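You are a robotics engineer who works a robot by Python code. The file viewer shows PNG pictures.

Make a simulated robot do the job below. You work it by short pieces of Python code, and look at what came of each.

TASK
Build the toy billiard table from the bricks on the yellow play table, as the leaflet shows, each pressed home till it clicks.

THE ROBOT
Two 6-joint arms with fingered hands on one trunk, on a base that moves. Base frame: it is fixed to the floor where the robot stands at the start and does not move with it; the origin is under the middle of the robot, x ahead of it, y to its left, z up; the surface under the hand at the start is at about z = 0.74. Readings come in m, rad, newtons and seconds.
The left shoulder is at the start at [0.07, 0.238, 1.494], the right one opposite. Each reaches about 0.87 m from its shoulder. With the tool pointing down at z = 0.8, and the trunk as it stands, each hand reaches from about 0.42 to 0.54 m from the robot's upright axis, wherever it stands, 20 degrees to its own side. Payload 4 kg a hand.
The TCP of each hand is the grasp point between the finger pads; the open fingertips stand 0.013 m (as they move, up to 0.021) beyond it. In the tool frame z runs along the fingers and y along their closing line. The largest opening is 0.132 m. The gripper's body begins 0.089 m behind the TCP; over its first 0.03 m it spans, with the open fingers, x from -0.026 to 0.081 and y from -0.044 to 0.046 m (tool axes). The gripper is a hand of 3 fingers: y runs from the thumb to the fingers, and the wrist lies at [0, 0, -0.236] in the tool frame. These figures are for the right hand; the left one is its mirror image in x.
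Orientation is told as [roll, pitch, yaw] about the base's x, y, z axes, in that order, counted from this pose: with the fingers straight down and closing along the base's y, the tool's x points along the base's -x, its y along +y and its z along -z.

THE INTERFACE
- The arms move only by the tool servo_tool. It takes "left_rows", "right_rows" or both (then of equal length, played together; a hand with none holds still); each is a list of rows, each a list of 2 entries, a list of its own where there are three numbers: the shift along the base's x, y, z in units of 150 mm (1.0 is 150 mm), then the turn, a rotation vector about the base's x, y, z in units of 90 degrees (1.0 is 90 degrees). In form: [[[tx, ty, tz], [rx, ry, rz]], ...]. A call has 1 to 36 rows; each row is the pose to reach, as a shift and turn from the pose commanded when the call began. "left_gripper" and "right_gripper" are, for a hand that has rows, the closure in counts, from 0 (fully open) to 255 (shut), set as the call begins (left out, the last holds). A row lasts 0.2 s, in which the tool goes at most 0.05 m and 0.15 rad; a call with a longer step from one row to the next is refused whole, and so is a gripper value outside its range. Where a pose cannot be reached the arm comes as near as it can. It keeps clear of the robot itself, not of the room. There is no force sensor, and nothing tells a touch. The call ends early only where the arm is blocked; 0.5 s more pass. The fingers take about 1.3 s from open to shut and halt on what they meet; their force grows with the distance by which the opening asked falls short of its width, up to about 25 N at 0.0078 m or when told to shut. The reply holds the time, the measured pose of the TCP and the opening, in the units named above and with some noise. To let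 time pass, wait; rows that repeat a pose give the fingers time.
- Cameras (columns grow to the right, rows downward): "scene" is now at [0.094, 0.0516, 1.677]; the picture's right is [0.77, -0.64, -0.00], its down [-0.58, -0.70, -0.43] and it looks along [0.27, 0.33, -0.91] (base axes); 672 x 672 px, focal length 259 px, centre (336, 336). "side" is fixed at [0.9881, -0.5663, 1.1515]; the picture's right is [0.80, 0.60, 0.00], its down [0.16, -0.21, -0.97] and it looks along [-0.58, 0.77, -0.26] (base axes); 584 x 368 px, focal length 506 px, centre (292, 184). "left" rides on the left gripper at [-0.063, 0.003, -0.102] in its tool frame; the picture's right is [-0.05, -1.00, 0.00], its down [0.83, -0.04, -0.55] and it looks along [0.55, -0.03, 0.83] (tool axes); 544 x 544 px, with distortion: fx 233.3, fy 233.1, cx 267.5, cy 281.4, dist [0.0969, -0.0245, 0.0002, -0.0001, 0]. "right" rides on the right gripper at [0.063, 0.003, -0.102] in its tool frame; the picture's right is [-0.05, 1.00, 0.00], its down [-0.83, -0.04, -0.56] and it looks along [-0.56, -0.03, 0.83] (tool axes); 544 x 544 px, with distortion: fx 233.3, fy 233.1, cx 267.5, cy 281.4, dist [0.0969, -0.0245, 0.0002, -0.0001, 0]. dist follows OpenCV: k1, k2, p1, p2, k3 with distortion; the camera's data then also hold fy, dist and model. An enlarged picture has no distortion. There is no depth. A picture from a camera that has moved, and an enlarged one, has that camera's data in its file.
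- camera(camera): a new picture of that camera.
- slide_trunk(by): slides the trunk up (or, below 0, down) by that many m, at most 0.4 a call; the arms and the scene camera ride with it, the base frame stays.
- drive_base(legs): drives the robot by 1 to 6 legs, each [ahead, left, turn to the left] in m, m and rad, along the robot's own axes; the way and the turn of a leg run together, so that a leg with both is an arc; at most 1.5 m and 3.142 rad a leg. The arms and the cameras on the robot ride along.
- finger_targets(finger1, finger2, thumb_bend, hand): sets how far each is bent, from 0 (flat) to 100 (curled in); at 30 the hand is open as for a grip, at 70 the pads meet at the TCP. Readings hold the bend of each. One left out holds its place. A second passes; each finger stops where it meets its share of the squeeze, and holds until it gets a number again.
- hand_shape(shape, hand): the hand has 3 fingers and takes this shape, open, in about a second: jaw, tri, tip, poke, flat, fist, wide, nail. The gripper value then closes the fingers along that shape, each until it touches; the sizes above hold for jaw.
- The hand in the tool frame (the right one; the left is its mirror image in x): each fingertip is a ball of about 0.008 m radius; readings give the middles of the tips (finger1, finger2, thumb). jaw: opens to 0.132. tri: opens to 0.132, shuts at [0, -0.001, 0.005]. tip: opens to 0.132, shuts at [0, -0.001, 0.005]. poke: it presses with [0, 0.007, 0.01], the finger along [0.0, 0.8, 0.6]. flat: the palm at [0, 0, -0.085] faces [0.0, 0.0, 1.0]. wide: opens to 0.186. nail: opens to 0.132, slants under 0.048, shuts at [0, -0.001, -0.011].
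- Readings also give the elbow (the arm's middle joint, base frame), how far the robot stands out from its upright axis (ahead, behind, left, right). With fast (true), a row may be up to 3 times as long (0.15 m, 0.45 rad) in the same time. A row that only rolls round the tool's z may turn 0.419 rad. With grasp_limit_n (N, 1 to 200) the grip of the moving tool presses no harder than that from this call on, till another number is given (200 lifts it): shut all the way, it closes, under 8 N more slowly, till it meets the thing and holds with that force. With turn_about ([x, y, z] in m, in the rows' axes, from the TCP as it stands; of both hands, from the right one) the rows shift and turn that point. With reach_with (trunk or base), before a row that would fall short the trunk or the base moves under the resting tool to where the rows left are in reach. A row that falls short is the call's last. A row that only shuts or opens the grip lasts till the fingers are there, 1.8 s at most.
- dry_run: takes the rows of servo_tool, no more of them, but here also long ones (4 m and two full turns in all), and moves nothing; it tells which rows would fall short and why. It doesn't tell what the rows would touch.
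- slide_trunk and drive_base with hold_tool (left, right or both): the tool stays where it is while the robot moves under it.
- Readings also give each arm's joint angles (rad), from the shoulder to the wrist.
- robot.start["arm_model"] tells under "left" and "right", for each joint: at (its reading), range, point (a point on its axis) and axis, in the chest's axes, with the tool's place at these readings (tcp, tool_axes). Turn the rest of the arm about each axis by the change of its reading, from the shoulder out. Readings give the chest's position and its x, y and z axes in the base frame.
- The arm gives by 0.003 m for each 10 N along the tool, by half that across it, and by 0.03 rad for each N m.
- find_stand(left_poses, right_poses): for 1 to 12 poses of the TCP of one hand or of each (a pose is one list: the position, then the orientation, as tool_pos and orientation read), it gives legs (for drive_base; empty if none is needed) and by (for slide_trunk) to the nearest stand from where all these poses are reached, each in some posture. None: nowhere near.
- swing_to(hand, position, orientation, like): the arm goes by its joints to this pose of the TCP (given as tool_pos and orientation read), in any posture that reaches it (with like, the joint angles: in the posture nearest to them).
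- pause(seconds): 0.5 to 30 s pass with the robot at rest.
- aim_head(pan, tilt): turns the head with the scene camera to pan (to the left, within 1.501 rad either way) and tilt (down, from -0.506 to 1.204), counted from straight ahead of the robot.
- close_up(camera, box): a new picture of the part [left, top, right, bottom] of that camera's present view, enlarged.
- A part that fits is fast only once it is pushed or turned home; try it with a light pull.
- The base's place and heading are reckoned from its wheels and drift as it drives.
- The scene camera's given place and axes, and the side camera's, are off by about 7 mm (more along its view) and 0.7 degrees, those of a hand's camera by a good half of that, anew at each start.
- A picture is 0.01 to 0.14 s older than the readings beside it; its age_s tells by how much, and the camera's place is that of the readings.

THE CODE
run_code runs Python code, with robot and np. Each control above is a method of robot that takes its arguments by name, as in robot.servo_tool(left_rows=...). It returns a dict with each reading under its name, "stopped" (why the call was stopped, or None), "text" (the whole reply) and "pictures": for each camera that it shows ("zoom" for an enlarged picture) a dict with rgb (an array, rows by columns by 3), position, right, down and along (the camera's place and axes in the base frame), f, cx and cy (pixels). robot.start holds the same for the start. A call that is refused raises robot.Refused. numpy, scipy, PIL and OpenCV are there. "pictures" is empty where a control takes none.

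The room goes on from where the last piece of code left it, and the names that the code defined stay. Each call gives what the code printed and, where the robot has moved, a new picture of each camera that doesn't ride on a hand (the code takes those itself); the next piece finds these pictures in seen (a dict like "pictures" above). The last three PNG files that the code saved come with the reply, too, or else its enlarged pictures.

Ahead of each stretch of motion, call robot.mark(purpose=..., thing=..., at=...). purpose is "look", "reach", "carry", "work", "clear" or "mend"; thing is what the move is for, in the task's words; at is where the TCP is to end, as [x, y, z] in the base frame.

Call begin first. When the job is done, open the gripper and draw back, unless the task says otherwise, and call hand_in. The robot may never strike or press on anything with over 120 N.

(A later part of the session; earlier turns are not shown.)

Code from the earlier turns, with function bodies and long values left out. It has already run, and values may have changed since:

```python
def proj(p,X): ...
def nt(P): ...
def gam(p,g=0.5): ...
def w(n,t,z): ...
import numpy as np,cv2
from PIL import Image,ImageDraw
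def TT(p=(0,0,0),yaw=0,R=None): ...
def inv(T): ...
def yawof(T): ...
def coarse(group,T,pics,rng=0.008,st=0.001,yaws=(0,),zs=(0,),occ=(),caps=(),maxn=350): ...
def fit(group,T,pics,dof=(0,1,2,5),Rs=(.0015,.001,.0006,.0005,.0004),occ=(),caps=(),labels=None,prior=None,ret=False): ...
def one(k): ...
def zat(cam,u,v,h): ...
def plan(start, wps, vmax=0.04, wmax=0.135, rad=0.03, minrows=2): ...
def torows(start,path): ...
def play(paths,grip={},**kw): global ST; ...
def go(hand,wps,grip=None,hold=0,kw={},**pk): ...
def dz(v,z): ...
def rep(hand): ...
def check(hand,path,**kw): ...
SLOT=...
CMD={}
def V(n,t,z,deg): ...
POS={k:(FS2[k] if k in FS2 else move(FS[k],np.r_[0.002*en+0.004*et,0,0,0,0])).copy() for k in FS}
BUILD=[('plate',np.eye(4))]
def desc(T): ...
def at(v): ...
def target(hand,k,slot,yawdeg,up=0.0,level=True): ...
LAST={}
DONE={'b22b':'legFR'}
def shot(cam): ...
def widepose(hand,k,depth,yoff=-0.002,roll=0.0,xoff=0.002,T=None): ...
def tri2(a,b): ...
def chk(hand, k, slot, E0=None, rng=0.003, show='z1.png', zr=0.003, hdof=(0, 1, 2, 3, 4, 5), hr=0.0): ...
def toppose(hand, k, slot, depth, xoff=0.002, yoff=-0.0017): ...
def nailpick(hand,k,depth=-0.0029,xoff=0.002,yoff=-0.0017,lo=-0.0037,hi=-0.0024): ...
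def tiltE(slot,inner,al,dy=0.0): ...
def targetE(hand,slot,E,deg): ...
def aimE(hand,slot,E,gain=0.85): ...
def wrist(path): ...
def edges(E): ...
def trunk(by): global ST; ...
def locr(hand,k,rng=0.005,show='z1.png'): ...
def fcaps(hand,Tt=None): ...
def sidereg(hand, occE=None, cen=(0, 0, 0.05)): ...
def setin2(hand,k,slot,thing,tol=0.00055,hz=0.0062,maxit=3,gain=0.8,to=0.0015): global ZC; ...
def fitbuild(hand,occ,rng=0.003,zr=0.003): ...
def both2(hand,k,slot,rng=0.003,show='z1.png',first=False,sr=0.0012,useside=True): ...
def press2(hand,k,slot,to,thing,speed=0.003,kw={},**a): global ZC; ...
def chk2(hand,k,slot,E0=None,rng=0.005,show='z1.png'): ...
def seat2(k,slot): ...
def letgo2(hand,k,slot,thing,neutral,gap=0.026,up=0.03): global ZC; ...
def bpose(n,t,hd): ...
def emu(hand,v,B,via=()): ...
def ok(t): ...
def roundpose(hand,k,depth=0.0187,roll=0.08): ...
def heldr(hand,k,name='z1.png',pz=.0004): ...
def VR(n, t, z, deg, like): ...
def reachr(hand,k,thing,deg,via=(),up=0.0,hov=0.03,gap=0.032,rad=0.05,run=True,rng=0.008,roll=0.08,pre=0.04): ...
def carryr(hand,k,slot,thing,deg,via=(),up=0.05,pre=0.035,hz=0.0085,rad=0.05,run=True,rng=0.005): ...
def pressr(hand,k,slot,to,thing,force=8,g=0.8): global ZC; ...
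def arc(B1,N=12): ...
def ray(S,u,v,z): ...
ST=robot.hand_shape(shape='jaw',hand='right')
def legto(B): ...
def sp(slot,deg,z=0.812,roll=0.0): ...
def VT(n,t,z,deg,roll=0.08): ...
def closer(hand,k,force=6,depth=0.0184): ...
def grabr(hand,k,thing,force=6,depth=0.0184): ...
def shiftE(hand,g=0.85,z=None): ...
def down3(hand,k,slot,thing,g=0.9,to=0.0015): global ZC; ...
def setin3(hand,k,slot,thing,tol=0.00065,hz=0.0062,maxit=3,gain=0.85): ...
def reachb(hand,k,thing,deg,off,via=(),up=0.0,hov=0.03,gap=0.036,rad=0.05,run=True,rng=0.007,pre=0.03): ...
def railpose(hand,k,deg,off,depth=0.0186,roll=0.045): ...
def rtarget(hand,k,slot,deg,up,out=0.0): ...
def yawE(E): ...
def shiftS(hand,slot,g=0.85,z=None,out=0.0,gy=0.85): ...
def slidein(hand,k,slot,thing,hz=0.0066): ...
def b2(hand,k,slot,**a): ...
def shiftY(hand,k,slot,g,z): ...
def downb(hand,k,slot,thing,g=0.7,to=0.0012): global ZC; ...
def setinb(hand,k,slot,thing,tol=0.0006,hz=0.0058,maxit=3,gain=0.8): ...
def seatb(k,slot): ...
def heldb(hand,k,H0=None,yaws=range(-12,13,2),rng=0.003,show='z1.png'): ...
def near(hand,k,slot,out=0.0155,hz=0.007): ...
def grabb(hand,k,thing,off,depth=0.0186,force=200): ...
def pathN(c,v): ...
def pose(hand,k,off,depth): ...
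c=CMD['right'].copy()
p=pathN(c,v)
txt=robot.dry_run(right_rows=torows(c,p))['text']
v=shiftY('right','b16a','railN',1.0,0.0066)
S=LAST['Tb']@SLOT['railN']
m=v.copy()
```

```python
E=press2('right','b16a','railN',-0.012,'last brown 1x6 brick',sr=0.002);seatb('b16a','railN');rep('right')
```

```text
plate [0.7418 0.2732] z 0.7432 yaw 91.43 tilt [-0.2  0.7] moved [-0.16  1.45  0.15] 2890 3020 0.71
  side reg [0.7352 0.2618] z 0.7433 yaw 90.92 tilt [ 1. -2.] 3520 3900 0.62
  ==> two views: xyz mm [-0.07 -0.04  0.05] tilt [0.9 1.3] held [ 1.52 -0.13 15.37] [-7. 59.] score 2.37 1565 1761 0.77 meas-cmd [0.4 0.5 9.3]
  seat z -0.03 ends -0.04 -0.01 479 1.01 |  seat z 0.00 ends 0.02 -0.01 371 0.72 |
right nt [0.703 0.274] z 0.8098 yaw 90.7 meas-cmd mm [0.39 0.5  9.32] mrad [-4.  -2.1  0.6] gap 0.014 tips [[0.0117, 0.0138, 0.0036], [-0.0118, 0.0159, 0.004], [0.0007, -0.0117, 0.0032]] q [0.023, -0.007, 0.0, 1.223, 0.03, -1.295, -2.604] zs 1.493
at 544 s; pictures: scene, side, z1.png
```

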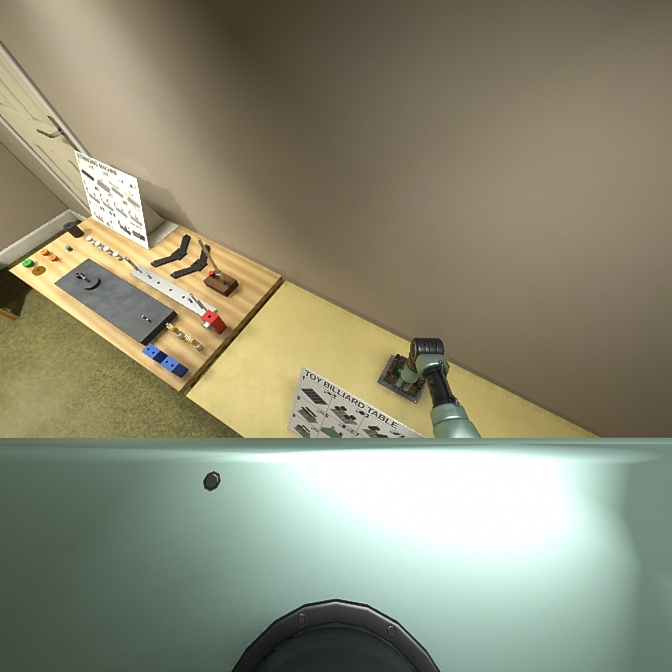

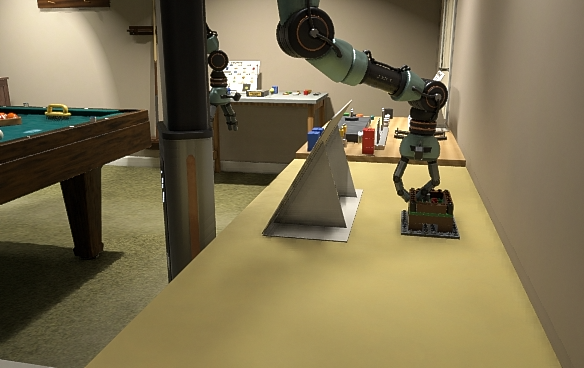

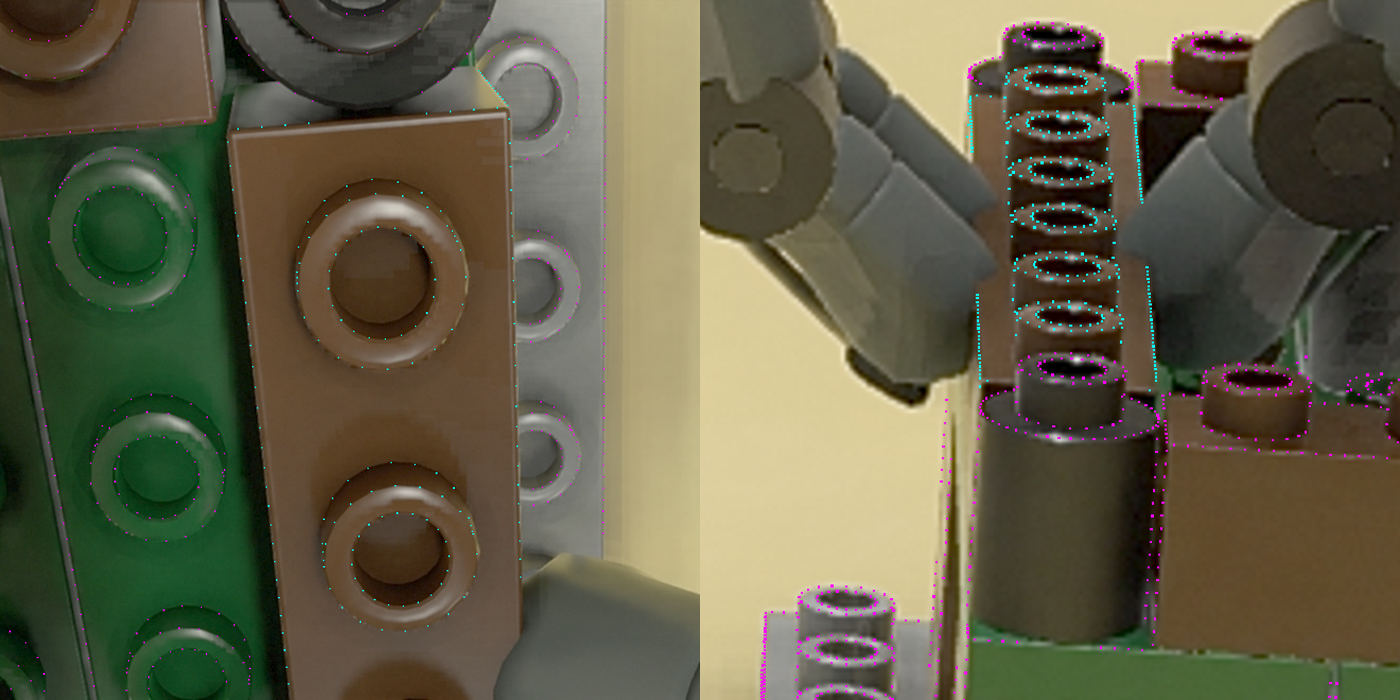

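```python
E=press2('right','b16a','railN',0.001,'last brown 1x6 brick',speed=0.005,sr=0.002);seatb('b16a','railN');rep('right')
```

```text
plate [0.7392 0.2718] z 0.7440 yaw 91.35 tilt [8.9 2.3] moved [-1.81 -2.31  0.76] 2852 2948 0.7
  side reg [0.7346 0.2616] z 0.7436 yaw 90.86 tilt [ 6.6 -1.8] 3433 3802 0.62
  ==> two views: xyz mm [-0.08 -0.06  0.06] tilt [0.9 2.8] held [ 1.42 -0.54 16.99] [-4. 56.] score 2.35 1511 1719 0.79 meas-cmd [-1.2 -1.6 -0.9]
  seat z -0.01 ends -0.01 -0.00 469 0.99 |  seat z -0.01 ends 0.00 -0.01 347 0.8 |
right nt [0.7   0.272] z 0.8126 yaw 90.7 meas-cmd mm [-1.23 -1.63 -0.91] mrad [0.3 1.8 0.3] gap 0.014 tips [[0.0126, 0.0143, 0.0043], [-0.0123, 0.0141, 0.0046], [0.0007, -0.0117, 0.0032]] q [0.009, -0.01, 0.0, 1.255, 0.023, -1.314, -2.601] zs 1.4933
at 545 s; pictures: scene, side, z1.png
```

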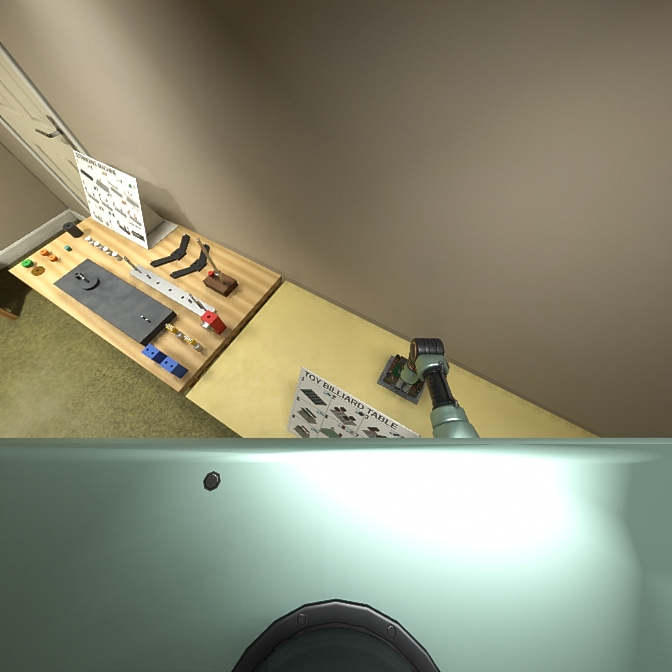

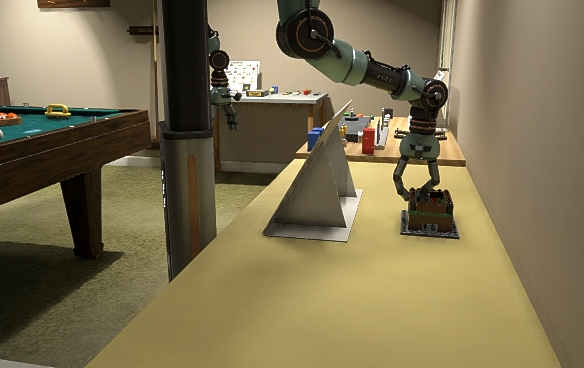

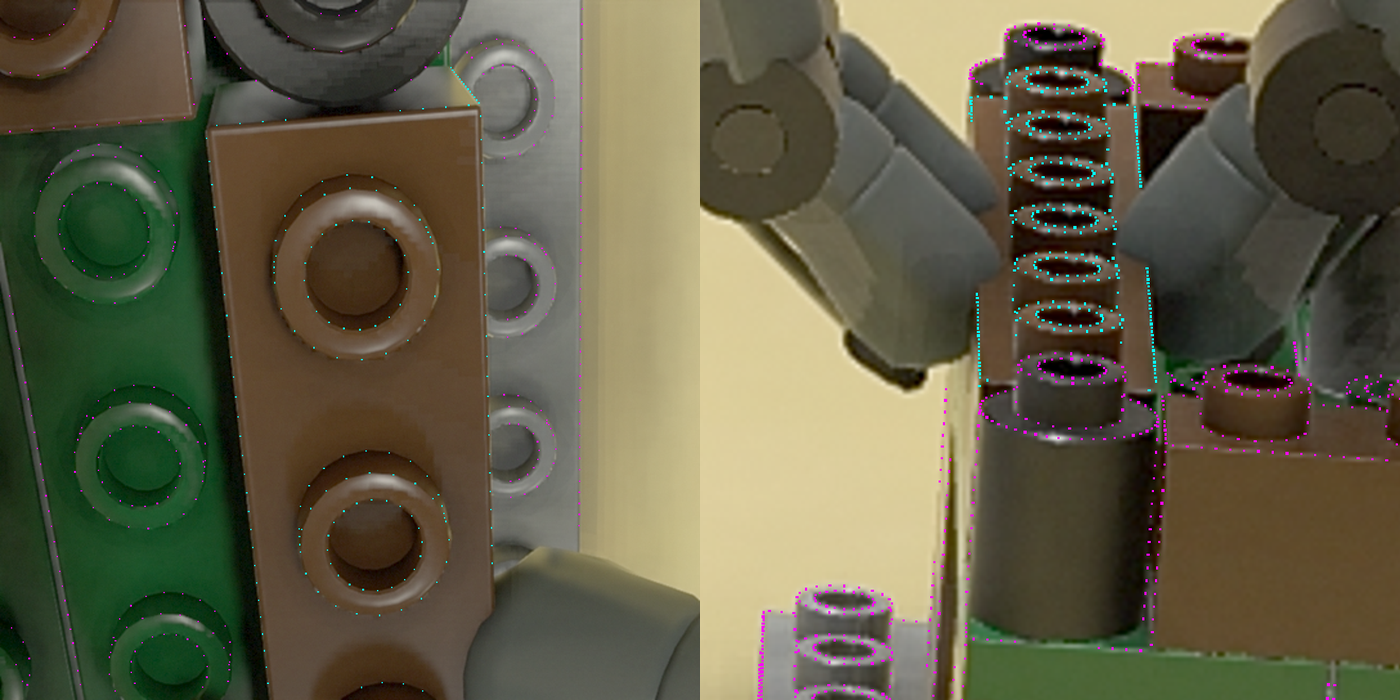

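```python
letgo2('right','b16a','railN','last brown 1x6 brick',neutral=0.0,gap=0.026,up=0.035);rep('right')
Tb=fitbuild('right',[],0.004);caps=LAST['caps'];pb=LAST['pb']
def seats(pics,Tb,caps,slots):
    for k,s in slots:
        others=[(a,Tb@b@TT([0,0,-.0012])) for a,b in BUILD if not np.allclose(b,SLOT[s])];T0=Tb@SLOT[s]
        try:
            T_,i=fit(one(k),T0,pics,dof=(2,),caps=caps,occ=others,labels=(0,3,4,5),Rs=(.0012,.0008,.0005,.0004));print('%-6s z %+.2f mm  n=%d sg=%.2f'%(s,(inv(T0)@T_)[2,3]*1e3,i['n'],i['sg']))
        except Exception as e:print(s,'not seen')
top=[(k,s) for k,s in DONE.items() if s[0] in 'kwr']
seats(pb,Tb,caps,top)
```

```text
right nt [0.702 0.273] z 0.8482 yaw 90.8 meas-cmd mm [ 0.11 -0.17  0.67] mrad [-1.2  0.5  1. ] gap 0.0289 tips [[0.0123, 0.0217, 0.0055], [-0.0117, 0.0211, 0.0045], [-0.0004, -0.0231, 0.0034]] q [-0.028, -0.012, 0.0, 1.412, 0.021, -1.433, -2.599] zs 1.4935
plate [0.7412 0.2724] z 0.7436 yaw 91.54 tilt [1.4 0.8] moved [ 1.51  1.33 -0.35] 3940 4086 0.75
red    z -0.04 mm  n=122 sg=0.55
white not seen
kFL not seen
kNL    z +0.08 mm  n=88 sg=0.66
kNR    z -0.06 mm  n=81 sg=1.45
kFR    z -0.14 mm  n=95 sg=0.54
railR  z +0.03 mm  n=317 sg=0.99
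railL  z -0.03 mm  n=160 sg=0.35
railF  z +0.05 mm  n=319 sg=0.40
railN  z +0.01 mm  n=465 sg=0.70
at 549 s; pictures: scene, side, 3166_zoom.png, 3167_zoom.png, 3168_zoom.png
```

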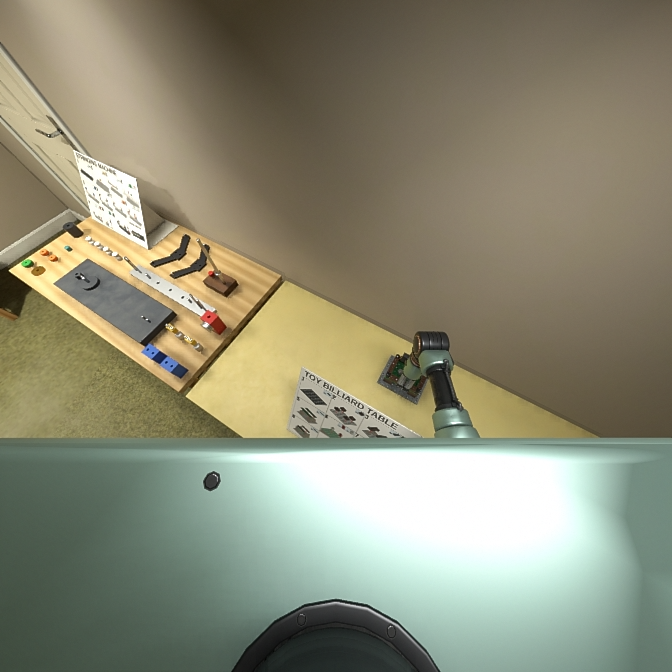

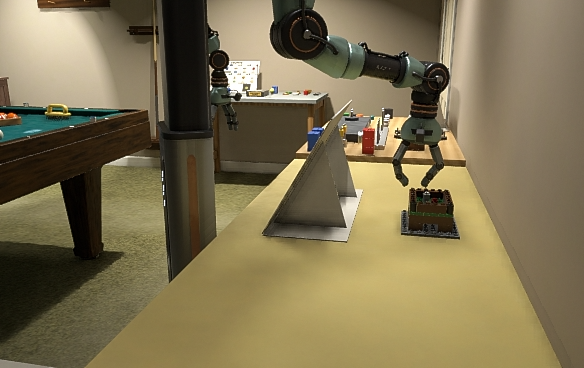

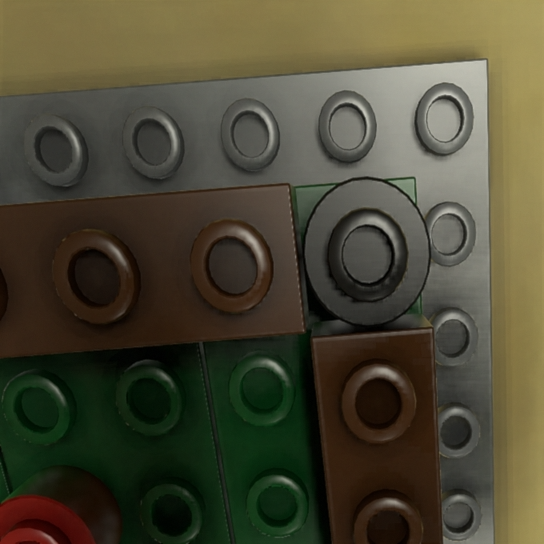

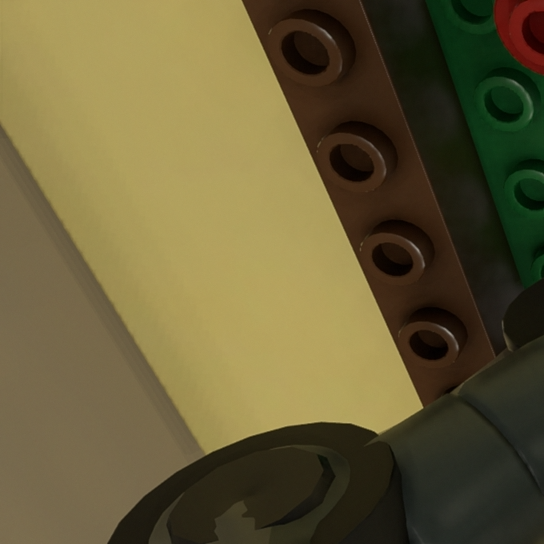

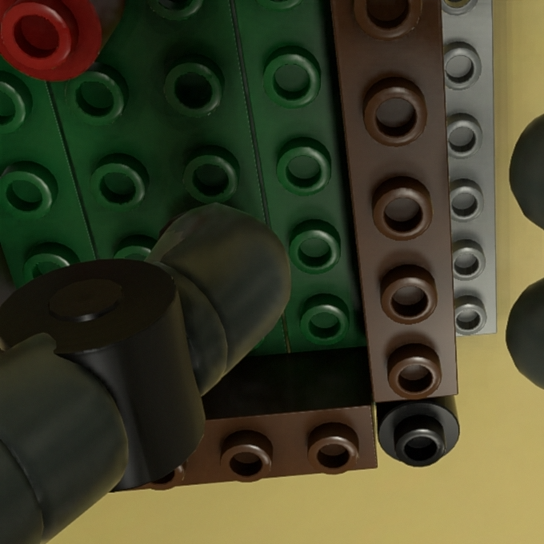

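```python
c=CMD['right'].copy();pk=V(0.67,-0.05,0.885,88)
p=plan(c,[(dz(c,0.022),0.025),V(0.695,0.10,0.882,89),pk],rad=0.05);check('right',wrist(p));txt=robot.dry_run(right_rows=torows(c,p))['text'];print(txt[:40])
if txt.startswith('every'):
    robot.mark(purpose="clear",thing="toy billiard table",at=at(pk))
    play({'right':p},{'right':0});print(ST['stopped']);rep('right')
S=shot('side');T=TT(w(0.735,0.262,0.7432),yawof(POS['plate'])-0.01);u,v=proj(S,T[:3,3]+[0,0,.035])[0];q=zat('side',u,v,42)
T,s=coarse(BUILD,T,[q],rng=0.004,st=.0007,zs=(-.001,0,.001),maxn=250);T,i=fit(BUILD,T,[q],dof=range(6),Rs=(.0012,.0008,.0006,.0005,.0004));print('side',desc(T),i['n'],i['N'],i['sg'])
seats([q],T,None,top);gam(q,.65).resize((1168,736),Image.BICUBIC).save('z1.png')
S=shot('scene');T2=TT(w(0.7423,0.2658,0.7428),yawof(POS['plate']));u,v=proj(S,T2[:3,3]+[0,0,.035])[0];q2=zat('scene',u,v,34)
T2,s=coarse(BUILD,T2,[q2],rng=0.005,st=.0008,maxn=250);T2,i=fit(BUILD,T2,[q2],dof=range(6),Rs=(.0015,.001,.0008,.0006,.0005));print('scene',desc(T2),i['n'],i['N'],i['sg'])
seats([q2],T2,None,list(DONE.items()));gam(q2,.75).resize((1008,1008),Image.BICUBIC).save('z2.png')
```

```text
check right rows 11 ik err 0.000 arm clr 0.073 hand clr 0.088 qmin [-0.75 -0.04  1.41] qmax [-0.01  0.9   1.77]
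every row is in reach
right fingertips a
None
right nt [ 0.67  -0.052] z 0.8851 yaw 88.2 meas-cmd mm [ 1.16 -1.81  0.11] mrad [ 0.1 -6.5  3.8] gap 0.1314 tips [[0.0117, 0.0736, 0.0052], [-0.0119, 0.0737, 0.0043], [0.0, -0.0747, 0.0051]] q [-0.799, 0.948, 0.0, 1.721, 0.843, -0.86, -2.395] zs 1.4938
side [0.7354 0.2624] z 0.7432 yaw 90.97 tilt [ 1.4 -1.5] 3830 4636 0.65
red not seen
white not seen
kFL not seen
kNL not seen
kNR not seen
kFR not seen
railR not seen
railL not seen
railF not seen
railN not seen
scene [0.7412 0.2655] z 0.7453 yaw 91.22 tilt [-2.8  6.9] 5526 5815 0.5
legFR not seen
legNR not seen
legFL not seen
legNL not seen
barL not seen
barR not seen
gM not seen
gN not seen
gF not seen
red not seen
white not seen
kFL not seen
kNL not seen
kNR not seen
kFR not seen
railR not seen
railL not seen
railF not seen
railN not seen
at 552 s; pictures: scene, side, z1.png, z2.png
```

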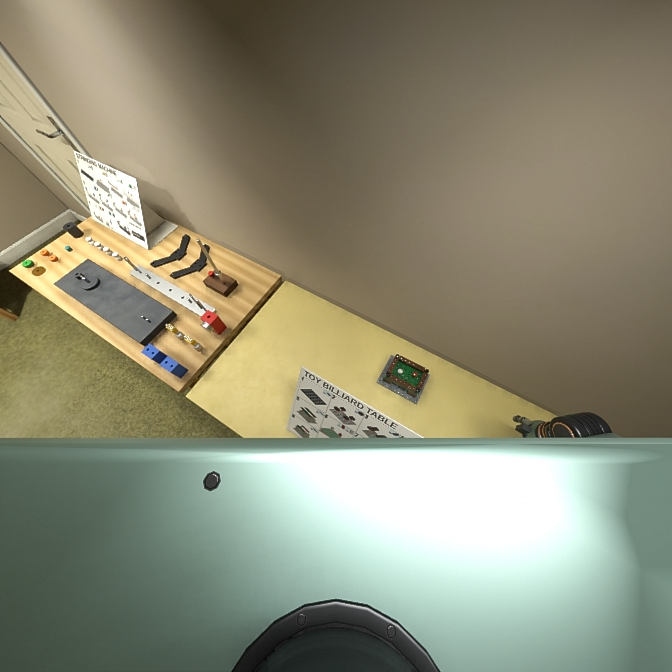

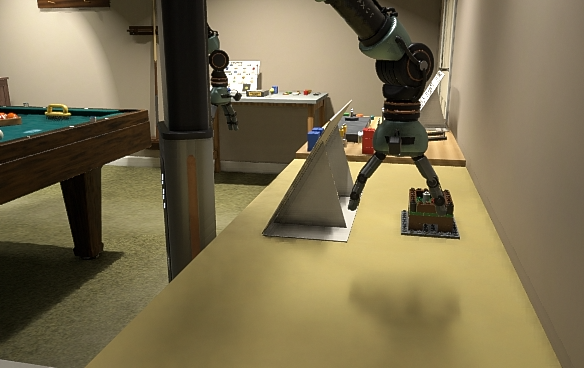

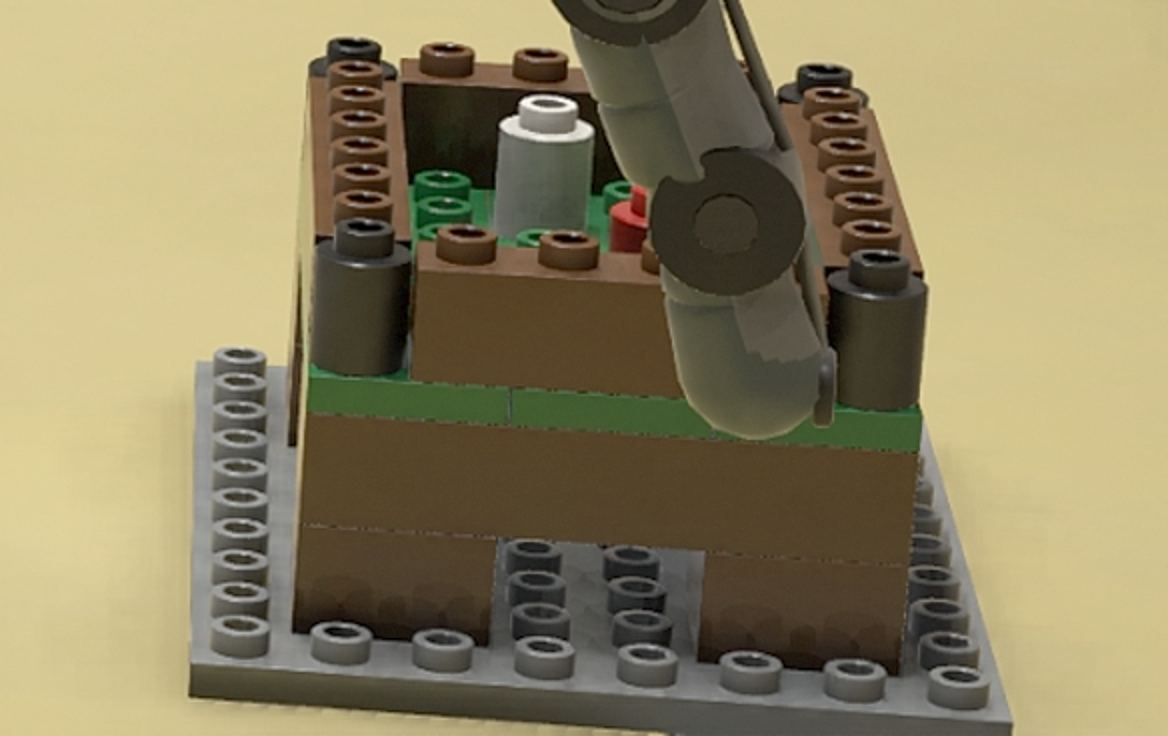

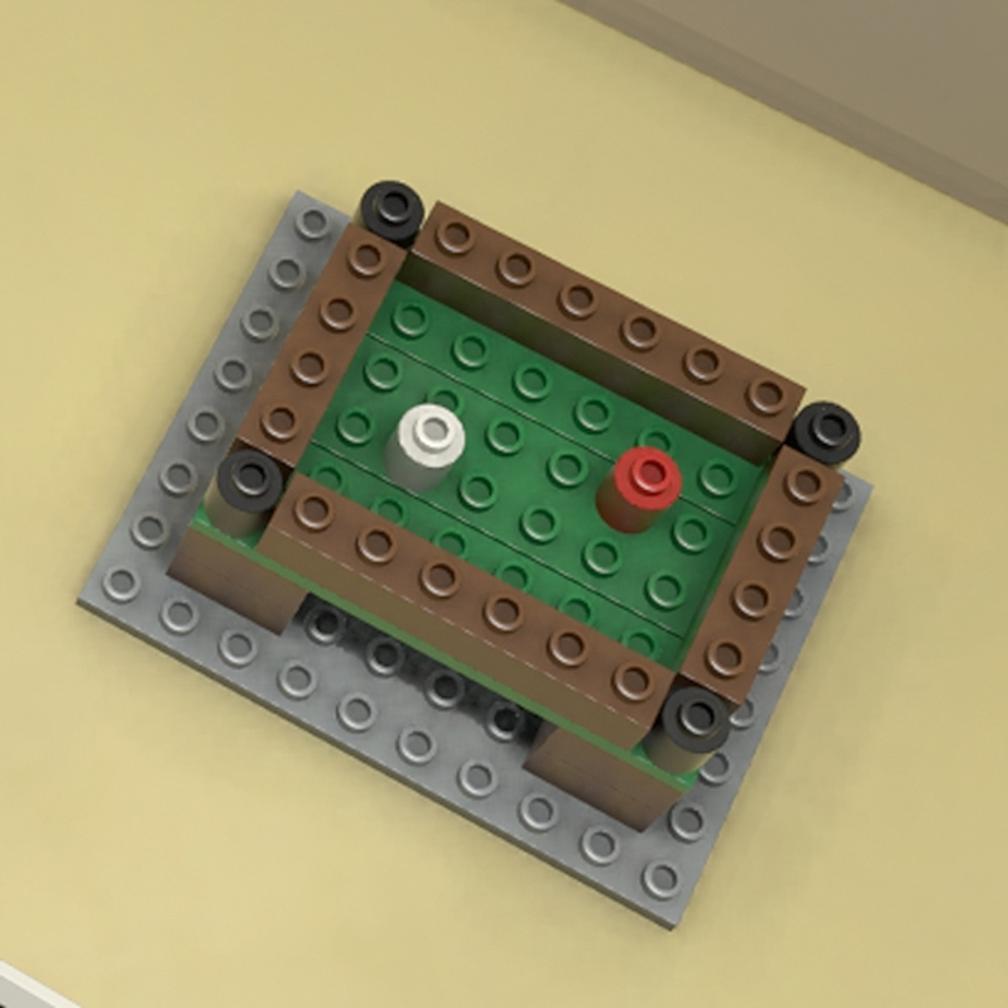

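```python
print('side');seats([q],T,[],top)
print('scene');seats([q2],T2,[],list(DONE.items()))
print(ST['left_finger_gap'],ST['right_finger_gap'],nt(np.array(ST['left_tool_pos'])),nt(np.array(ST['right_tool_pos'])))
```

```text
side
red    z -0.08 mm  n=27 sg=0.41
white  z -0.08 mm  n=83 sg=0.76
kFL    z -0.06 mm  n=57 sg=0.90
kNL    z -0.09 mm  n=56 sg=1.01
kNR    z -0.19 mm  n=67 sg=1.05
kFR    z -0.02 mm  n=81 sg=0.90
railR  z -0.08 mm  n=183 sg=0.76
railL  z -0.08 mm  n=155 sg=0.81
railF  z +0.06 mm  n=366 sg=0.55
railN  z -0.04 mm  n=363 sg=0.68
scene
legFR not seen
legNR not seen
legFL not seen
legNL not seen
barL not seen
barR not seen
gM     z +0.13 mm  n=590 sg=0.56
gN     z +1.65 mm  n=241 sg=0.87
gF     z +0.11 mm  n=328 sg=0.57
red    z +0.25 mm  n=92 sg=0.38
white  z +0.06 mm  n=92 sg=0.35
kFL    z -0.30 mm  n=88 sg=0.59
kNL    z -0.11 mm  n=97 sg=0.62
kNR    z -0.06 mm  n=93 sg=0.61
kFR    z -0.13 mm  n=88 sg=0.49
railR  z +0.01 mm  n=309 sg=0.38
railL  z -0.02 mm  n=314 sg=0.44
railF  z +0.03 mm  n=466 sg=0.40
railN  z +0.10 mm  n=452 sg=0.55
0.1305 0.1314 [0.043 0.732] [ 0.67  -0.052]
at 552 s; pictures: none, as the robot has not moved
```

Request:
hand_in()

```text
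Handed in.
```

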